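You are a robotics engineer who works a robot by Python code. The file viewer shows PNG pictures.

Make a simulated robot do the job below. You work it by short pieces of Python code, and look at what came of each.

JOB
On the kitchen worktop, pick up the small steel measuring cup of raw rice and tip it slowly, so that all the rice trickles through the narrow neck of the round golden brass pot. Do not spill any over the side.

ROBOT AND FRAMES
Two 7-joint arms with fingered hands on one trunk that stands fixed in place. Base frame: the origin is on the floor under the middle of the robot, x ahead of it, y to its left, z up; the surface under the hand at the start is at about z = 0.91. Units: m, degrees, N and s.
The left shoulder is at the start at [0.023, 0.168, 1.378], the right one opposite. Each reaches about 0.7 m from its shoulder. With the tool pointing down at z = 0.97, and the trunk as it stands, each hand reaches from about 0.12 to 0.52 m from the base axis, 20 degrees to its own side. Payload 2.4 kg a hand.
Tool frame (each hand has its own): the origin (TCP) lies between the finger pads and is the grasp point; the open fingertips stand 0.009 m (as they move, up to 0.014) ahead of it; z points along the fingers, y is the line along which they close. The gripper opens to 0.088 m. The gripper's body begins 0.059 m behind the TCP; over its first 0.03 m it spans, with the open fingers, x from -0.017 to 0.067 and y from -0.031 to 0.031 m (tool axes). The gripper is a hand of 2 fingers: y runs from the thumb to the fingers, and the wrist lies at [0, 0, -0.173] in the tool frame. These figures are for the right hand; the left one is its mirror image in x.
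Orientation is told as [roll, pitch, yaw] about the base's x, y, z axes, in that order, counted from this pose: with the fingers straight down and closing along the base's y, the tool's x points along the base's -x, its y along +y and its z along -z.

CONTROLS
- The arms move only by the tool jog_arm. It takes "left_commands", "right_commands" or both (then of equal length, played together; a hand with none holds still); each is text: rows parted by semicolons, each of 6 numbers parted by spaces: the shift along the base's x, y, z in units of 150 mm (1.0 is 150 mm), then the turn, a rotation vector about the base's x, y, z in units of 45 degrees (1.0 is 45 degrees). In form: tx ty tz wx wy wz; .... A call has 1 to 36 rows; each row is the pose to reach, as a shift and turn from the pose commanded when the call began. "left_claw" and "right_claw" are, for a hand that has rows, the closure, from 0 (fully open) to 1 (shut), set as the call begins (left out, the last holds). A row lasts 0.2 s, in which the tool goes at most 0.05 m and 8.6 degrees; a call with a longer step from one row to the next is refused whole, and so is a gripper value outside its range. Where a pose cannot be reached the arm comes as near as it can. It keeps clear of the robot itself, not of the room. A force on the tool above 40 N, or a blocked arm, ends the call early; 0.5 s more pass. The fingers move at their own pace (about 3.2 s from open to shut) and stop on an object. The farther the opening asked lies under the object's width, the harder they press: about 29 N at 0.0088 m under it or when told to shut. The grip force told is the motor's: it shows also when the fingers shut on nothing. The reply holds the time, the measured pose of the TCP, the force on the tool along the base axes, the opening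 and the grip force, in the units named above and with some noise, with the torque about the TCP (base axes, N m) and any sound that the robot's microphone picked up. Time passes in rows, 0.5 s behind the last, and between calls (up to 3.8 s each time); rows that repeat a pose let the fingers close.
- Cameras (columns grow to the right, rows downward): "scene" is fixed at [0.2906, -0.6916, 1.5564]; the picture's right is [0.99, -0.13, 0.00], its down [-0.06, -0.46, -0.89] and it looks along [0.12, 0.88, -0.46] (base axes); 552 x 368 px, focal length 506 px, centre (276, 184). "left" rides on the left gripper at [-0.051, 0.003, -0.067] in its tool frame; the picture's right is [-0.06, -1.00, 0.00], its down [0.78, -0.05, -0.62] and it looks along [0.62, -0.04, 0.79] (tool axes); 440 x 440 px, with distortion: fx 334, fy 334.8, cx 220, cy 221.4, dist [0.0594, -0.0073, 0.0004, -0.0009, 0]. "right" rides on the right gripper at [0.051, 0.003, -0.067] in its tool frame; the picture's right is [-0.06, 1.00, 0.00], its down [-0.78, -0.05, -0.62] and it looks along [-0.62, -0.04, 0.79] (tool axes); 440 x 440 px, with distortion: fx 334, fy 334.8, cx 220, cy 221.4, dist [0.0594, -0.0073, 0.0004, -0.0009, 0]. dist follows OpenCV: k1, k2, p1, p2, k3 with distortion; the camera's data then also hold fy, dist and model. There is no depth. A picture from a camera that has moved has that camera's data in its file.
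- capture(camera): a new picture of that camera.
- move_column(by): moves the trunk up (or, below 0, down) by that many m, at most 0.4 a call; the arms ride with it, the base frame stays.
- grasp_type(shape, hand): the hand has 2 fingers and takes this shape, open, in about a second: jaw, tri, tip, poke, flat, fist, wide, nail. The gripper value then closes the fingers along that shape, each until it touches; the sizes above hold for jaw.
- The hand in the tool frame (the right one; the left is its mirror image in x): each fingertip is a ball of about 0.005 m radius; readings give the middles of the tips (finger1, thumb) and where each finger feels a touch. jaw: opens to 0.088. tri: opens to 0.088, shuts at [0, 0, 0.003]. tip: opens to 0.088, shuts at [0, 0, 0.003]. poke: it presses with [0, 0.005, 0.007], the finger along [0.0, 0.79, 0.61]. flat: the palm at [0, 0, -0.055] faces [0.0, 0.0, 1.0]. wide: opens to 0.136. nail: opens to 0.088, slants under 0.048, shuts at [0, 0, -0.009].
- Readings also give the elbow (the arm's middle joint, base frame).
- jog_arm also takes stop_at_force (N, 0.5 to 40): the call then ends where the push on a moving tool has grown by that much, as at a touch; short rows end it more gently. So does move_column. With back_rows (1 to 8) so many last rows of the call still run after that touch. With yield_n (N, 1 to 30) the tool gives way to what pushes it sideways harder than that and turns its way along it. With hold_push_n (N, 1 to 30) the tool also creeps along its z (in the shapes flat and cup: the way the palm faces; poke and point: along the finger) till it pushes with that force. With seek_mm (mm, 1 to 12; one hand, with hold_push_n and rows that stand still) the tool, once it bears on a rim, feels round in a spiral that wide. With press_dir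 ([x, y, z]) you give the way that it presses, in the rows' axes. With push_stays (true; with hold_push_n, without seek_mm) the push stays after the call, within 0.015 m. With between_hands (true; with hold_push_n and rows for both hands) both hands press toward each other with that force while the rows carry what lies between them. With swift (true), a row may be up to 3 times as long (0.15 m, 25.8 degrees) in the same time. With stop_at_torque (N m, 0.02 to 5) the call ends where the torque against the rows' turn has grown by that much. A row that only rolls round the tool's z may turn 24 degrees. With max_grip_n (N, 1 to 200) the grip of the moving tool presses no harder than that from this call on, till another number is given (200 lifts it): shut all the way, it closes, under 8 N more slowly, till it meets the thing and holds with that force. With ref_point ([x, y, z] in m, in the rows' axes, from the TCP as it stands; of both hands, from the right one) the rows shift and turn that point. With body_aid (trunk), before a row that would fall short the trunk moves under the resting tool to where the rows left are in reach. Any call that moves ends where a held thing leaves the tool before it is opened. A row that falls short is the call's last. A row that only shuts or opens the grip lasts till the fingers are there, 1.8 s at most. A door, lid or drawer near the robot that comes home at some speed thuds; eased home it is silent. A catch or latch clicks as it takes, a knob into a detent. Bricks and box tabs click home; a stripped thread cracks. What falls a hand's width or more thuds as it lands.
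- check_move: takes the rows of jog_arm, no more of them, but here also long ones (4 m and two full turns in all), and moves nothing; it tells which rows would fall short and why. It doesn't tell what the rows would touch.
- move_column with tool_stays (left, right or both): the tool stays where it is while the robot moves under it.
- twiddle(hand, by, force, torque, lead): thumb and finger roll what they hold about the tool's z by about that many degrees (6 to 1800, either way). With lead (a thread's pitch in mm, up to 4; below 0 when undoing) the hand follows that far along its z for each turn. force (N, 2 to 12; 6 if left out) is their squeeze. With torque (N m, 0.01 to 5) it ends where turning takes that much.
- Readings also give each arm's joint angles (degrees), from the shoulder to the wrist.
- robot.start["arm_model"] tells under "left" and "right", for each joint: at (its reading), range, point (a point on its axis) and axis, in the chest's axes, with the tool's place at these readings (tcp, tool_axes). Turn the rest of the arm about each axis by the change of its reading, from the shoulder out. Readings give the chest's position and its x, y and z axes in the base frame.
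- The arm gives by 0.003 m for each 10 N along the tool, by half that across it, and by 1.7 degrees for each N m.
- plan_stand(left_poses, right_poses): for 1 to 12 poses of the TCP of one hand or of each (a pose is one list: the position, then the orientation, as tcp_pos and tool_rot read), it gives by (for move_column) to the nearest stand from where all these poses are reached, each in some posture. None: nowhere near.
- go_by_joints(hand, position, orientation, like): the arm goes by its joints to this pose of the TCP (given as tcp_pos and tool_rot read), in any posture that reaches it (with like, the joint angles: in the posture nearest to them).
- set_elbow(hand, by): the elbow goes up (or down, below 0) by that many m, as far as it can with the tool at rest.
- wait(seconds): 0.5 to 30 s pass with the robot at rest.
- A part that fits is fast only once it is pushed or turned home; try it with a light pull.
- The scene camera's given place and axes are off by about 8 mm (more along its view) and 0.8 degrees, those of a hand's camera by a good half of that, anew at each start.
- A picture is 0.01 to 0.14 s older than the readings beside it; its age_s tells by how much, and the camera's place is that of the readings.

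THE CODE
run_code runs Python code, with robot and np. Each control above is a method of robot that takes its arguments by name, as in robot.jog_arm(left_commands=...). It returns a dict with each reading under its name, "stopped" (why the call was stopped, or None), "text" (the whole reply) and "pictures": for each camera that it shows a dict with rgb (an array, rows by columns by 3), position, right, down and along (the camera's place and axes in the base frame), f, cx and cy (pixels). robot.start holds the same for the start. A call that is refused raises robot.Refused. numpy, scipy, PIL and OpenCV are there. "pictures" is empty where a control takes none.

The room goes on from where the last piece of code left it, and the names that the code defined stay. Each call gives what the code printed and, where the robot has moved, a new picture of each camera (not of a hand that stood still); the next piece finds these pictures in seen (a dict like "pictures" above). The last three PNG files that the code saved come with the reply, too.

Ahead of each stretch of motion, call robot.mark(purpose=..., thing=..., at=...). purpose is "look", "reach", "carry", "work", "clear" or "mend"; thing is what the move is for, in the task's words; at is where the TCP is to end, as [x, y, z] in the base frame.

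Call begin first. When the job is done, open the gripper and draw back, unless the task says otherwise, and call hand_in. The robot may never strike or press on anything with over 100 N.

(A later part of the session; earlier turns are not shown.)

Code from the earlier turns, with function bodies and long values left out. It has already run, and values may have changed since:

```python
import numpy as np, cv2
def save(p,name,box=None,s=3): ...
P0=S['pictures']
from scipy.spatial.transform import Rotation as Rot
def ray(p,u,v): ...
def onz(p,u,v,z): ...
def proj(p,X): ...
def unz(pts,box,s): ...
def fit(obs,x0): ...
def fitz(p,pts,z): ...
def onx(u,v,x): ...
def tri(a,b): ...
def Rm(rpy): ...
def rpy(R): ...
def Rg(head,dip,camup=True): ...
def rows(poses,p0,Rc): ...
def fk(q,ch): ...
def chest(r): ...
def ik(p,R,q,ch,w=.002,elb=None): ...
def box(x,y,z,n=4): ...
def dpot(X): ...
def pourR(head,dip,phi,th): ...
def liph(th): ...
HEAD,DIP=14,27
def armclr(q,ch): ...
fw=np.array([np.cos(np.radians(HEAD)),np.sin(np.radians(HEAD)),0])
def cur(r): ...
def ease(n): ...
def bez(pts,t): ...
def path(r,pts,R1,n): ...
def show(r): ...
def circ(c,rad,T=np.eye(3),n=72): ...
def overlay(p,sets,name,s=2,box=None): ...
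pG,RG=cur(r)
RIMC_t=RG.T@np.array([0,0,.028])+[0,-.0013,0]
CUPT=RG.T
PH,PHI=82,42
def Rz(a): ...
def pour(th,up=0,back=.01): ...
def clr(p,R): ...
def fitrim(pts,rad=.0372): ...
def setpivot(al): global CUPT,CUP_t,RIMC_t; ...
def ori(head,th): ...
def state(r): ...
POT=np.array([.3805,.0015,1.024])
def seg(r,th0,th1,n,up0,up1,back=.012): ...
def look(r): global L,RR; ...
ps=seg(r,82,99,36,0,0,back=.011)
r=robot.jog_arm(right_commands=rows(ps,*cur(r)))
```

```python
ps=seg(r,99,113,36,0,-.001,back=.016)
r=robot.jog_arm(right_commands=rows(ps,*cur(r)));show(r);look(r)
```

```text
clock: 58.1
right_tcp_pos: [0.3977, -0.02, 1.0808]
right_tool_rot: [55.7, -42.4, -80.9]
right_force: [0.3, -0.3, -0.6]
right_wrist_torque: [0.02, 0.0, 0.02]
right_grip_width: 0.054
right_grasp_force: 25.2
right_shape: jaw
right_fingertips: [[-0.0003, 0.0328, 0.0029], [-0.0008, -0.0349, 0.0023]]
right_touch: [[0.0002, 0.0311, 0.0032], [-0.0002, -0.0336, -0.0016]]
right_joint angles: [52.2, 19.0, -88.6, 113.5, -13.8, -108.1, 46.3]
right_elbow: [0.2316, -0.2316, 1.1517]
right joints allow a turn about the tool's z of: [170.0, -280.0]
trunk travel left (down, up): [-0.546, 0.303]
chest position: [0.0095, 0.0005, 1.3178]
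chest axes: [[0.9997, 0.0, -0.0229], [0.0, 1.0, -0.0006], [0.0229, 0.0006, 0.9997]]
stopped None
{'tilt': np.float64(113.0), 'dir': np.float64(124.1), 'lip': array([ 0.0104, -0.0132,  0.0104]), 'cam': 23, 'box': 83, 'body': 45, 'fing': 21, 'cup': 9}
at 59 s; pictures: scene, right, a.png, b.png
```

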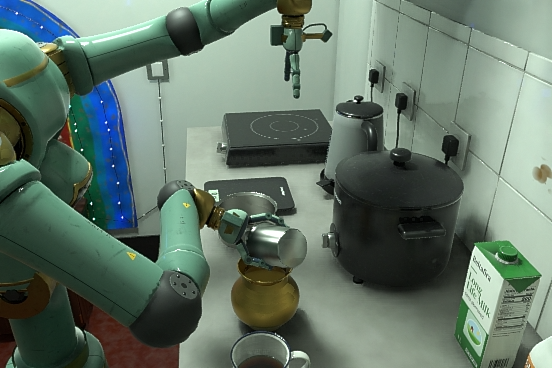

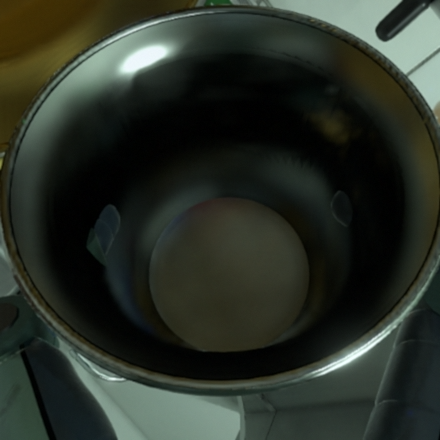

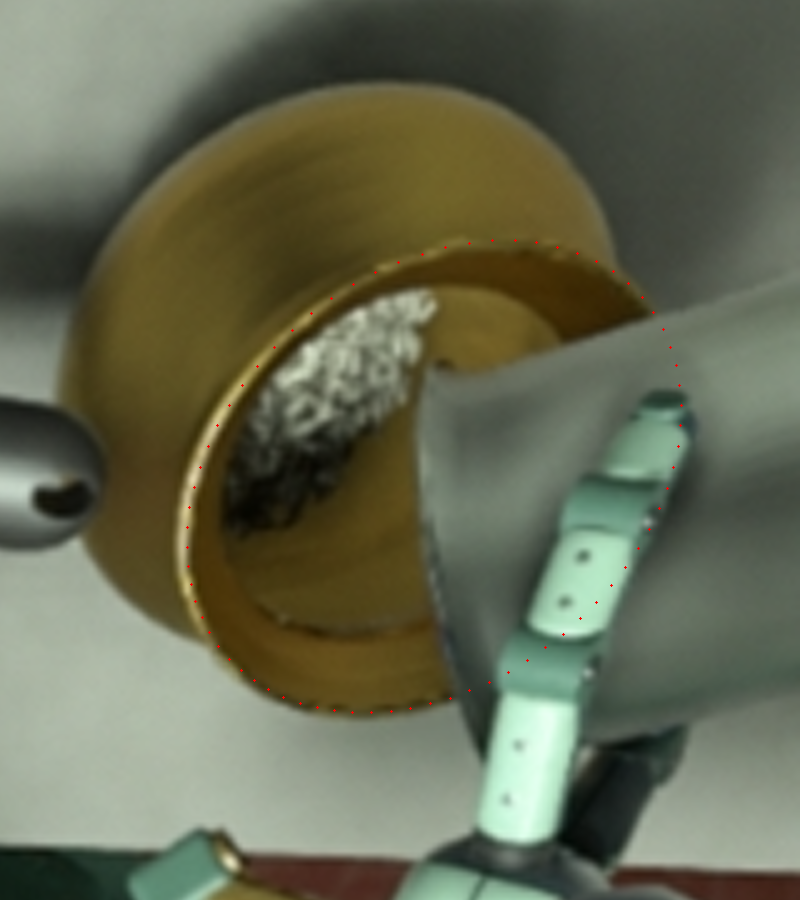

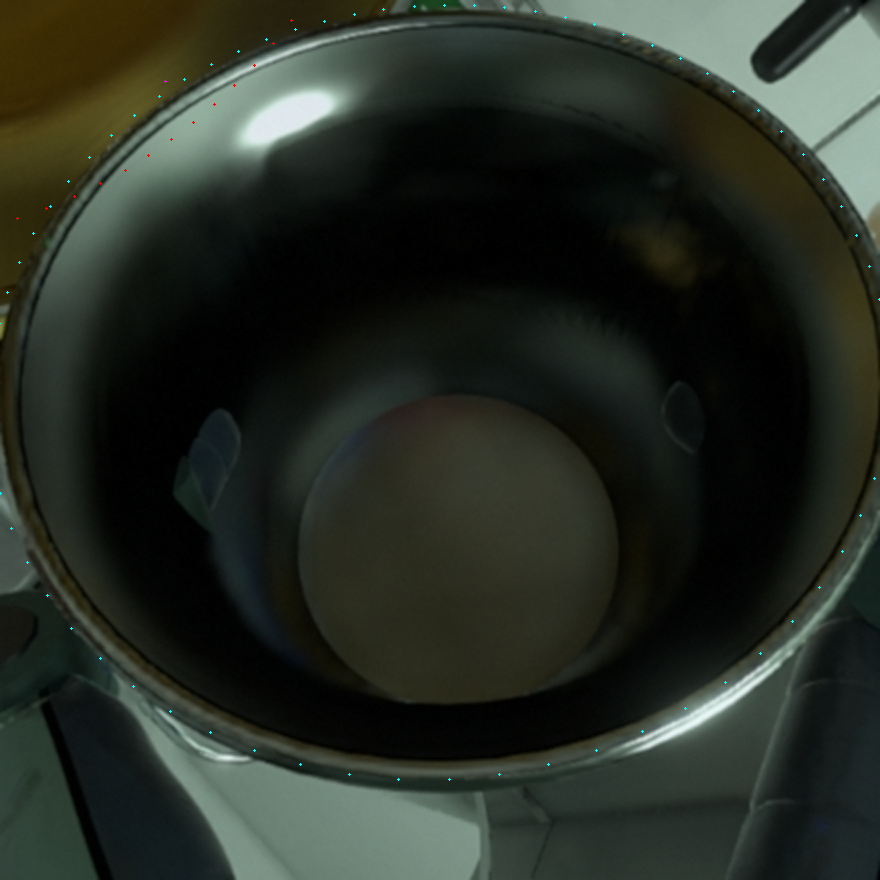

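```python
setpivot(1.6)
Rp=ori(HEAD,0)[2];pp=pG.copy()
qn=np.array(r['right_joint angles'])
for cz in (1.235,1.25,1.265):
    chx=(np.array([.019,0,cz]),Rot.from_euler('y',.04).as_matrix())
    for tgt in (pp,pp-fw*.05+[0,0,.025]):
        q,e=ik(tgt,Rp,np.array([45,5,-15,60,15,-40,95.]),chx,w=.0005,elb=1.05);print(cz,q.round(0),round(e,4),fk(q,chx)[2][3],armclr(q,chx))
p0,Ra=cur(r);top=pp+[0,0,.09]
dr=Rot.from_matrix(Ra@ori(PH,113)[2].T).as_rotvec()
def sm(x): x=np.clip(x,0,1);return x*x*(3-2*x)
backp=[];n=30
for u in np.arange(1,n+1)/n:
    th=113*(1-sm(u/.8));hd=PH+(HEAD-PH)*sm((u-.15)/.85)
    backp.append((bez([p0,p0+[.02,-.04,.055],[.52,-.125,1.11],top],sm(u)),Rot.from_rotvec(dr*(1-u)).as_matrix()@ori(hd,th)[2]))
print([min(clr(*x).values()) for x in backp])
print(max(np.degrees(Rot.from_matrix(a[1]@b[1].T).magnitude()) for a,b in zip(backp,backp[1:])))
print(robot.check_move(right_commands=rows(backp,p0,Ra))['text'])
```

```text
1.235 [ 44.   5. -21.  54.  18. -30.  89.] 0.0 [ 0.2332 -0.1814  1.05  ] 0.021
1.235 [ 41.  24. -42.  80.  15. -39. 120.] 0.0 [ 0.2094 -0.2626  1.05  ] 0.033
1.25 [ 42.  -3.  -4.  50.  17. -29.  70.] 0.0004 [ 0.2299 -0.1515  1.0616] 0.025
1.25 [ 37.  20. -36.  78.  14. -37. 112.] 0.0 [ 0.2011 -0.2457  1.05  ] 0.033
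1.265 [ 43.  -3.  -3.  45.  20. -25.  67.] 0.0011 [ 0.2323 -0.1513  1.0792] 0.03
1.265 [ 33.  14. -26.  75.  14. -36. 101.] 0.0 [ 0.1918 -0.2216  1.05  ] 0.032
[9, 11, 14, 18, 23, 29, 35, 41, 45, 49, 54, 58, 64, 69, 75, 81, 89, 98, 109, 118, 122, 122, 122, 119, 117, 115, 114, 114, 114, 114]
7.859710949559676
every row is in reach
right fingertips at the last pose, as now bent (base frame): [[0.638, -0.127, 1.042], [0.621, -0.061, 1.042]]
at 59 s; pictures: scene
```

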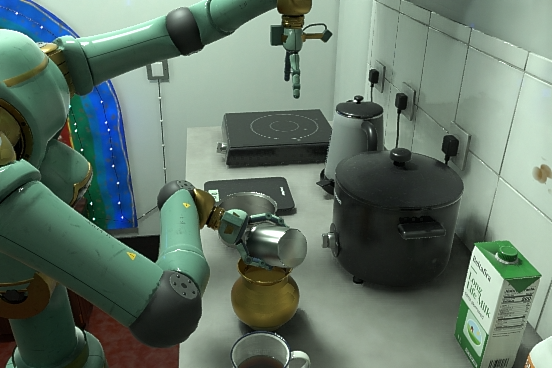

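```python
robot.mark(purpose="carry",thing="empty steel measuring cup",at=pp.round(3).tolist())
r=robot.jog_arm(right_commands=rows(backp,p0,Ra));show(r)
L=robot.capture(camera='left')['pictures']['left'];save(L,'a.png',box=(220,0,440,200),s=4)
```

```text
clock: 65.7
right_tcp_pos: [0.6267, -0.0948, 1.0438]
right_tool_rot: [1.4, 62.6, -165.0]
right_force: [-0.2, -0.4, -0.8]
right_wrist_torque: [-0.02, -0.01, 0.01]
right_grip_width: 0.0541
right_grasp_force: 25.5
right_shape: jaw
right_fingertips: [[-0.0003, 0.0328, 0.0029], [-0.0008, -0.0349, 0.0023]]
right_touch: [[0.0005, 0.0322, 0.003], [0.0001, -0.0329, -0.0007]]
right_joint angles: [43.4, 4.0, -18.1, 54.0, 17.5, -31.3, 86.4]
right_elbow: [0.2243, -0.1789, 1.1326]
right joints allow a turn about the tool's z of: [140.0, -360.0]
trunk travel left (down, up): [-0.546, 0.303]
chest position: [0.0098, 0.0008, 1.3178]
chest axes: [[0.9997, 0.0, -0.0236], [0.0, 1.0, -0.0004], [0.0236, 0.0004, 0.9997]]
stopped None
at 66 s; pictures: scene, right, a.png
```

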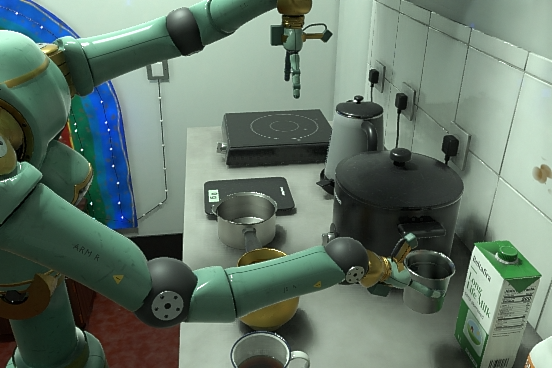

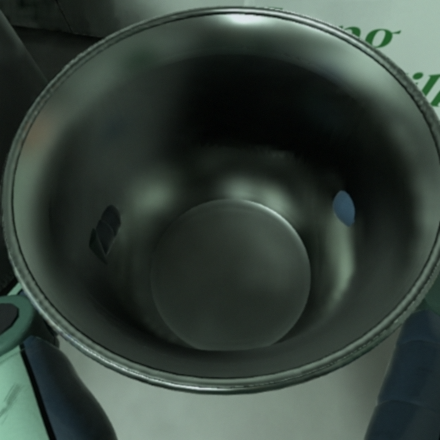

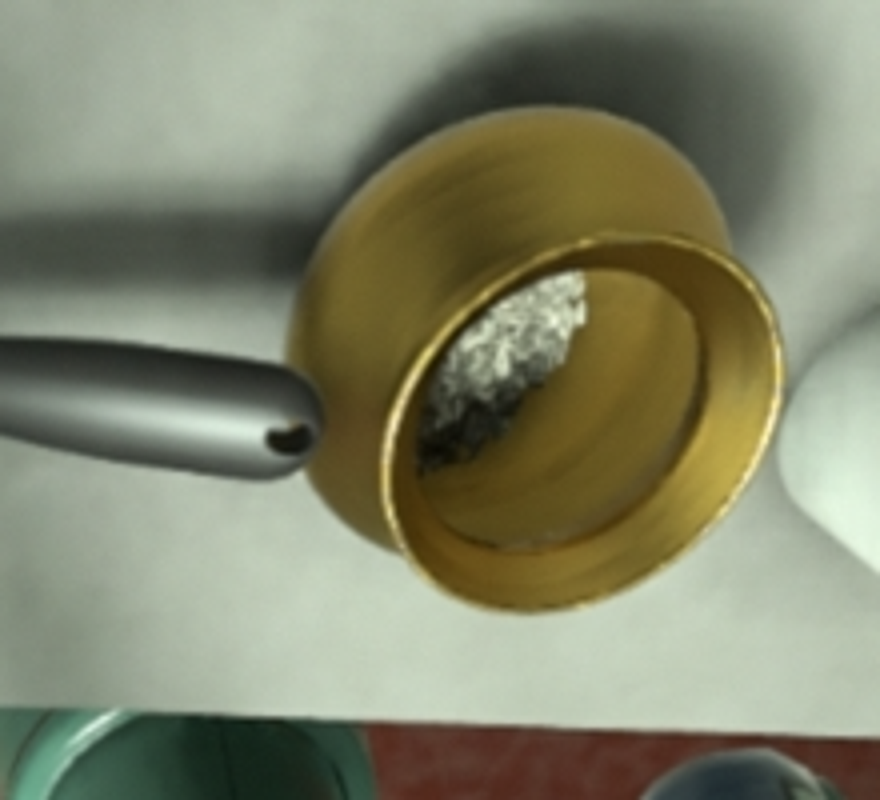

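```python
r=robot.move_column(by=-.07);print(r['right_tcp_pos'],r['right_elbow'],r['stopped'])
if r['stopped'] is None:
    p0,Ra=cur(r);dz=.952-p0[2]
    ps=[(p0+[0,0,dz*t],Ra) for t in (.2,.4,.58,.72,.82,.89,.95,1)]
    r=robot.jog_arm(right_commands=rows(ps,p0,Ra),stop_at_force=3);show(r)
```

```text
[0.6257, -0.0949, 0.9741] [0.2234, -0.1379, 1.0579] None
clock: 69.4
right_tcp_pos: [0.6274, -0.0949, 0.9522]
right_tool_rot: [1.5, 62.6, -164.7]
right_force: [0.5, -0.5, 2.7]
right_wrist_torque: [-0.01, -0.05, 0.02]
right_grip_width: 0.0541
right_grasp_force: 24.7
right_shape: jaw
right_fingertips: [[-0.0003, 0.0328, 0.0029], [-0.0008, -0.0349, 0.0023]]
right_touch: [[-0.0007, 0.0314, 0.0033], [0.0003, -0.0331, 0.0002]]
right_joint angles: [42.3, -6.1, 3.3, 50.8, 15.3, -30.5, 64.3]
right_elbow: [0.2232, -0.1446, 1.0588]
right joints allow a turn about the tool's z of: [150.0, -360.0]
trunk travel left (down, up): [-0.476, 0.374]
chest position: [0.0141, 0.0004, 1.2485]
chest axes: [[0.9992, 0.0, -0.0403], [0.0, 1.0, -0.0007], [0.0403, 0.0007, 0.9992]]
stopped in row 8 (right hand): the force on the tool changed by as much as was asked; the commanded pose now lies on the row's line, as far along as the tool got
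stopped stopped in row 8 (right hand): the force on the tool changed by as much as was asked; the commanded pose now lies on the row's line, as far along as the tool got
at 69 s; pictures: scene, right, left
```

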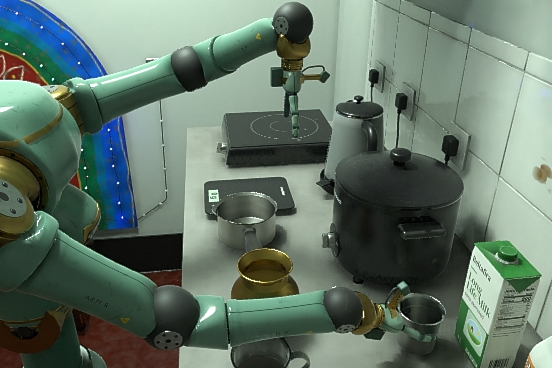

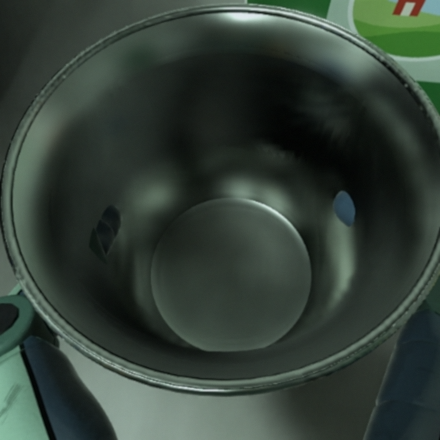

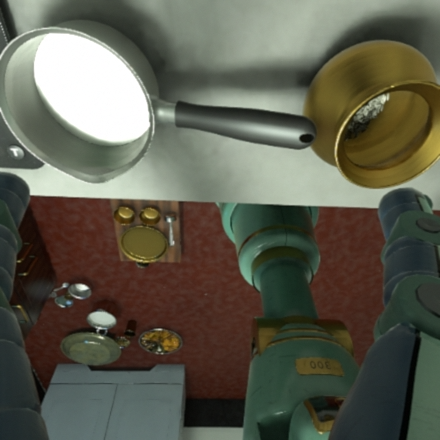

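```python
p0,Ra=cur(r);ch=chest(r);ch=(ch[0]+[.005,0,0],ch[1]);q=np.array(r['right_joint angles'])
end=np.array([.55,-.125,1.12])
ps=path(r,[p0-fw*.05+[0,0,.035],end],Ra,10)
cl=[]
for p,R in ps:
    q,e=ik(p,R,q,ch,w=.0005,elb=1.0);cl.append(armclr(q,ch))
print(cl)
if min(cl)>.012:
    robot.mark(purpose="clear",thing="empty steel measuring cup",at=end.tolist())
    r=robot.jog_arm(right_commands='0 0 0 0 0 0',right_claw=0);print(r['right_grip_width'],r['stopped'])
    if r['right_grip_width']>.082:
        r=robot.jog_arm(right_commands=rows(ps,p0,Ra));show(r)
```

```text
[np.float64(0.022), np.float64(0.022), np.float64(0.021), np.float64(0.025), np.float64(0.034), np.float64(0.045), np.float64(0.056), np.float64(0.064), np.float64(0.069), np.float64(0.07)]
0.0869 None
clock: 73.3
right_tcp_pos: [0.5499, -0.1236, 1.1213]
right_tool_rot: [1.3, 62.6, -164.8]
right_force: [-0.6, -0.1, 0.0]
right_wrist_torque: [0.0, -0.01, -0.01]
right_grip_width: 0.0864
right_grasp_force: 0.1
right_shape: jaw
right_fingertips: [[0.0, 0.0485, 0.0027], [0.0002, -0.0497, 0.0025]]
right_joint angles: [36.9, -7.4, 5.1, 102.4, 8.0, -76.3, 73.0]
right_elbow: [0.204, -0.1373, 1.0421]
right joints allow a turn about the tool's z of: [50.0, -360.0]
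trunk travel left (down, up): [-0.476, 0.374]
chest position: [0.0141, 0.0002, 1.2485]
chest axes: [[0.9992, 0.0, -0.0402], [0.0, 1.0, -0.0006], [0.0402, 0.0006, 0.9992]]
stopped None
at 73 s; pictures: scene, right
```

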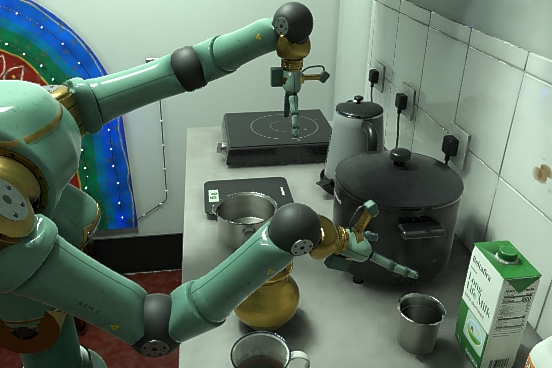

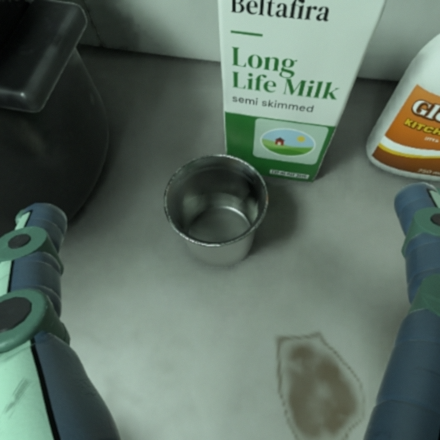

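```python
a=np.vstack([P0['scene']['rgb'][225:,180:],seen['scene']['rgb'][225:,180:]]);save({'rgb':a},'a.png',s=3)
save(robot.capture(camera='left')['pictures']['left'],'b.png',s=2)
```

```text
at 73 s; pictures: a.png, b.png
```

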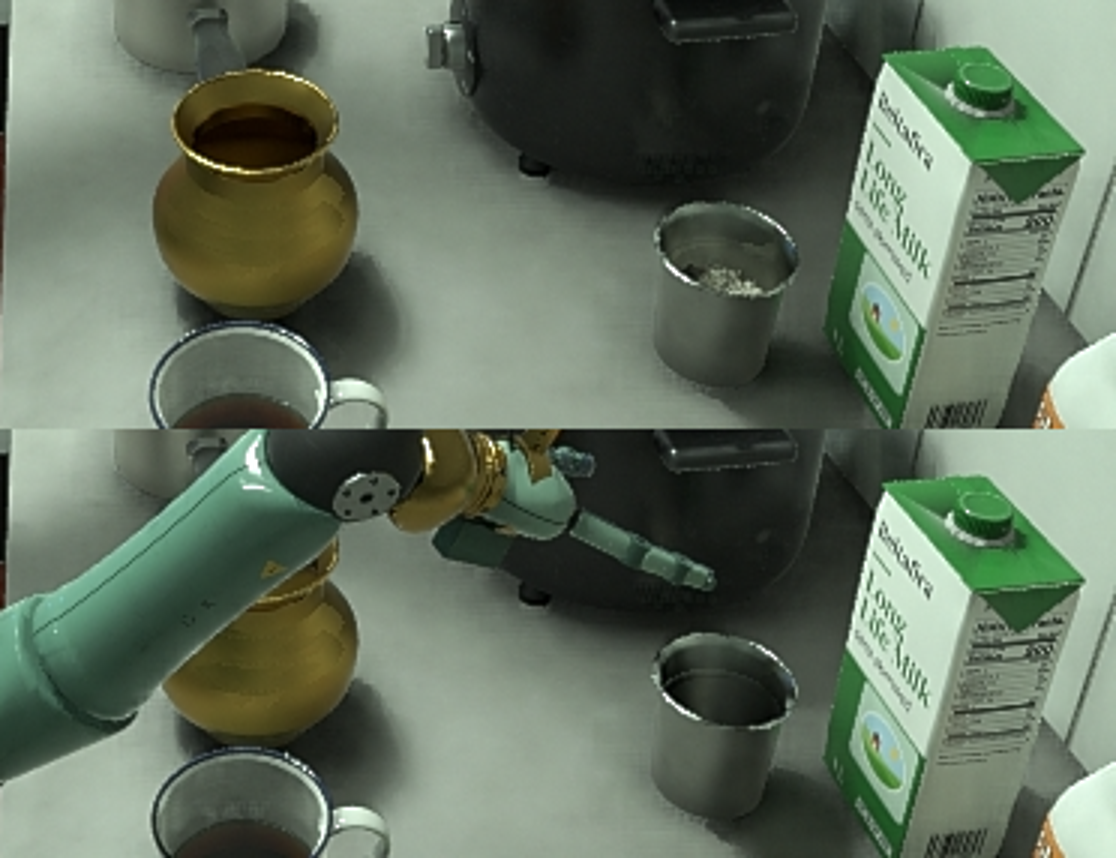

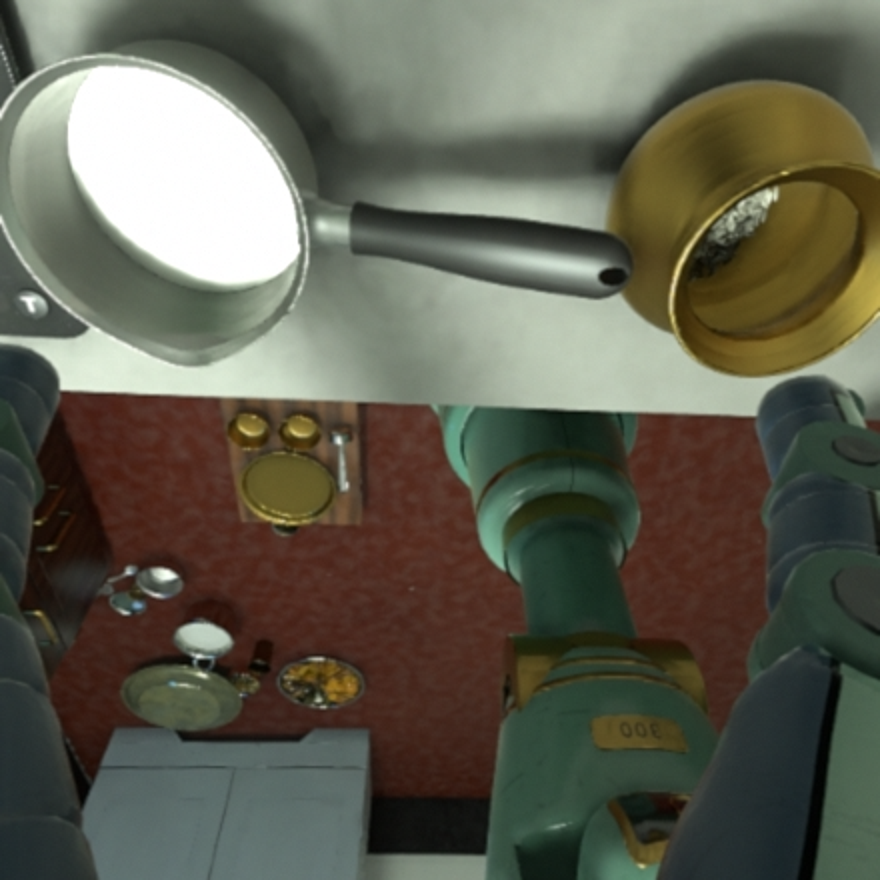

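Request:
hand_in()

```text
Handed in.
```

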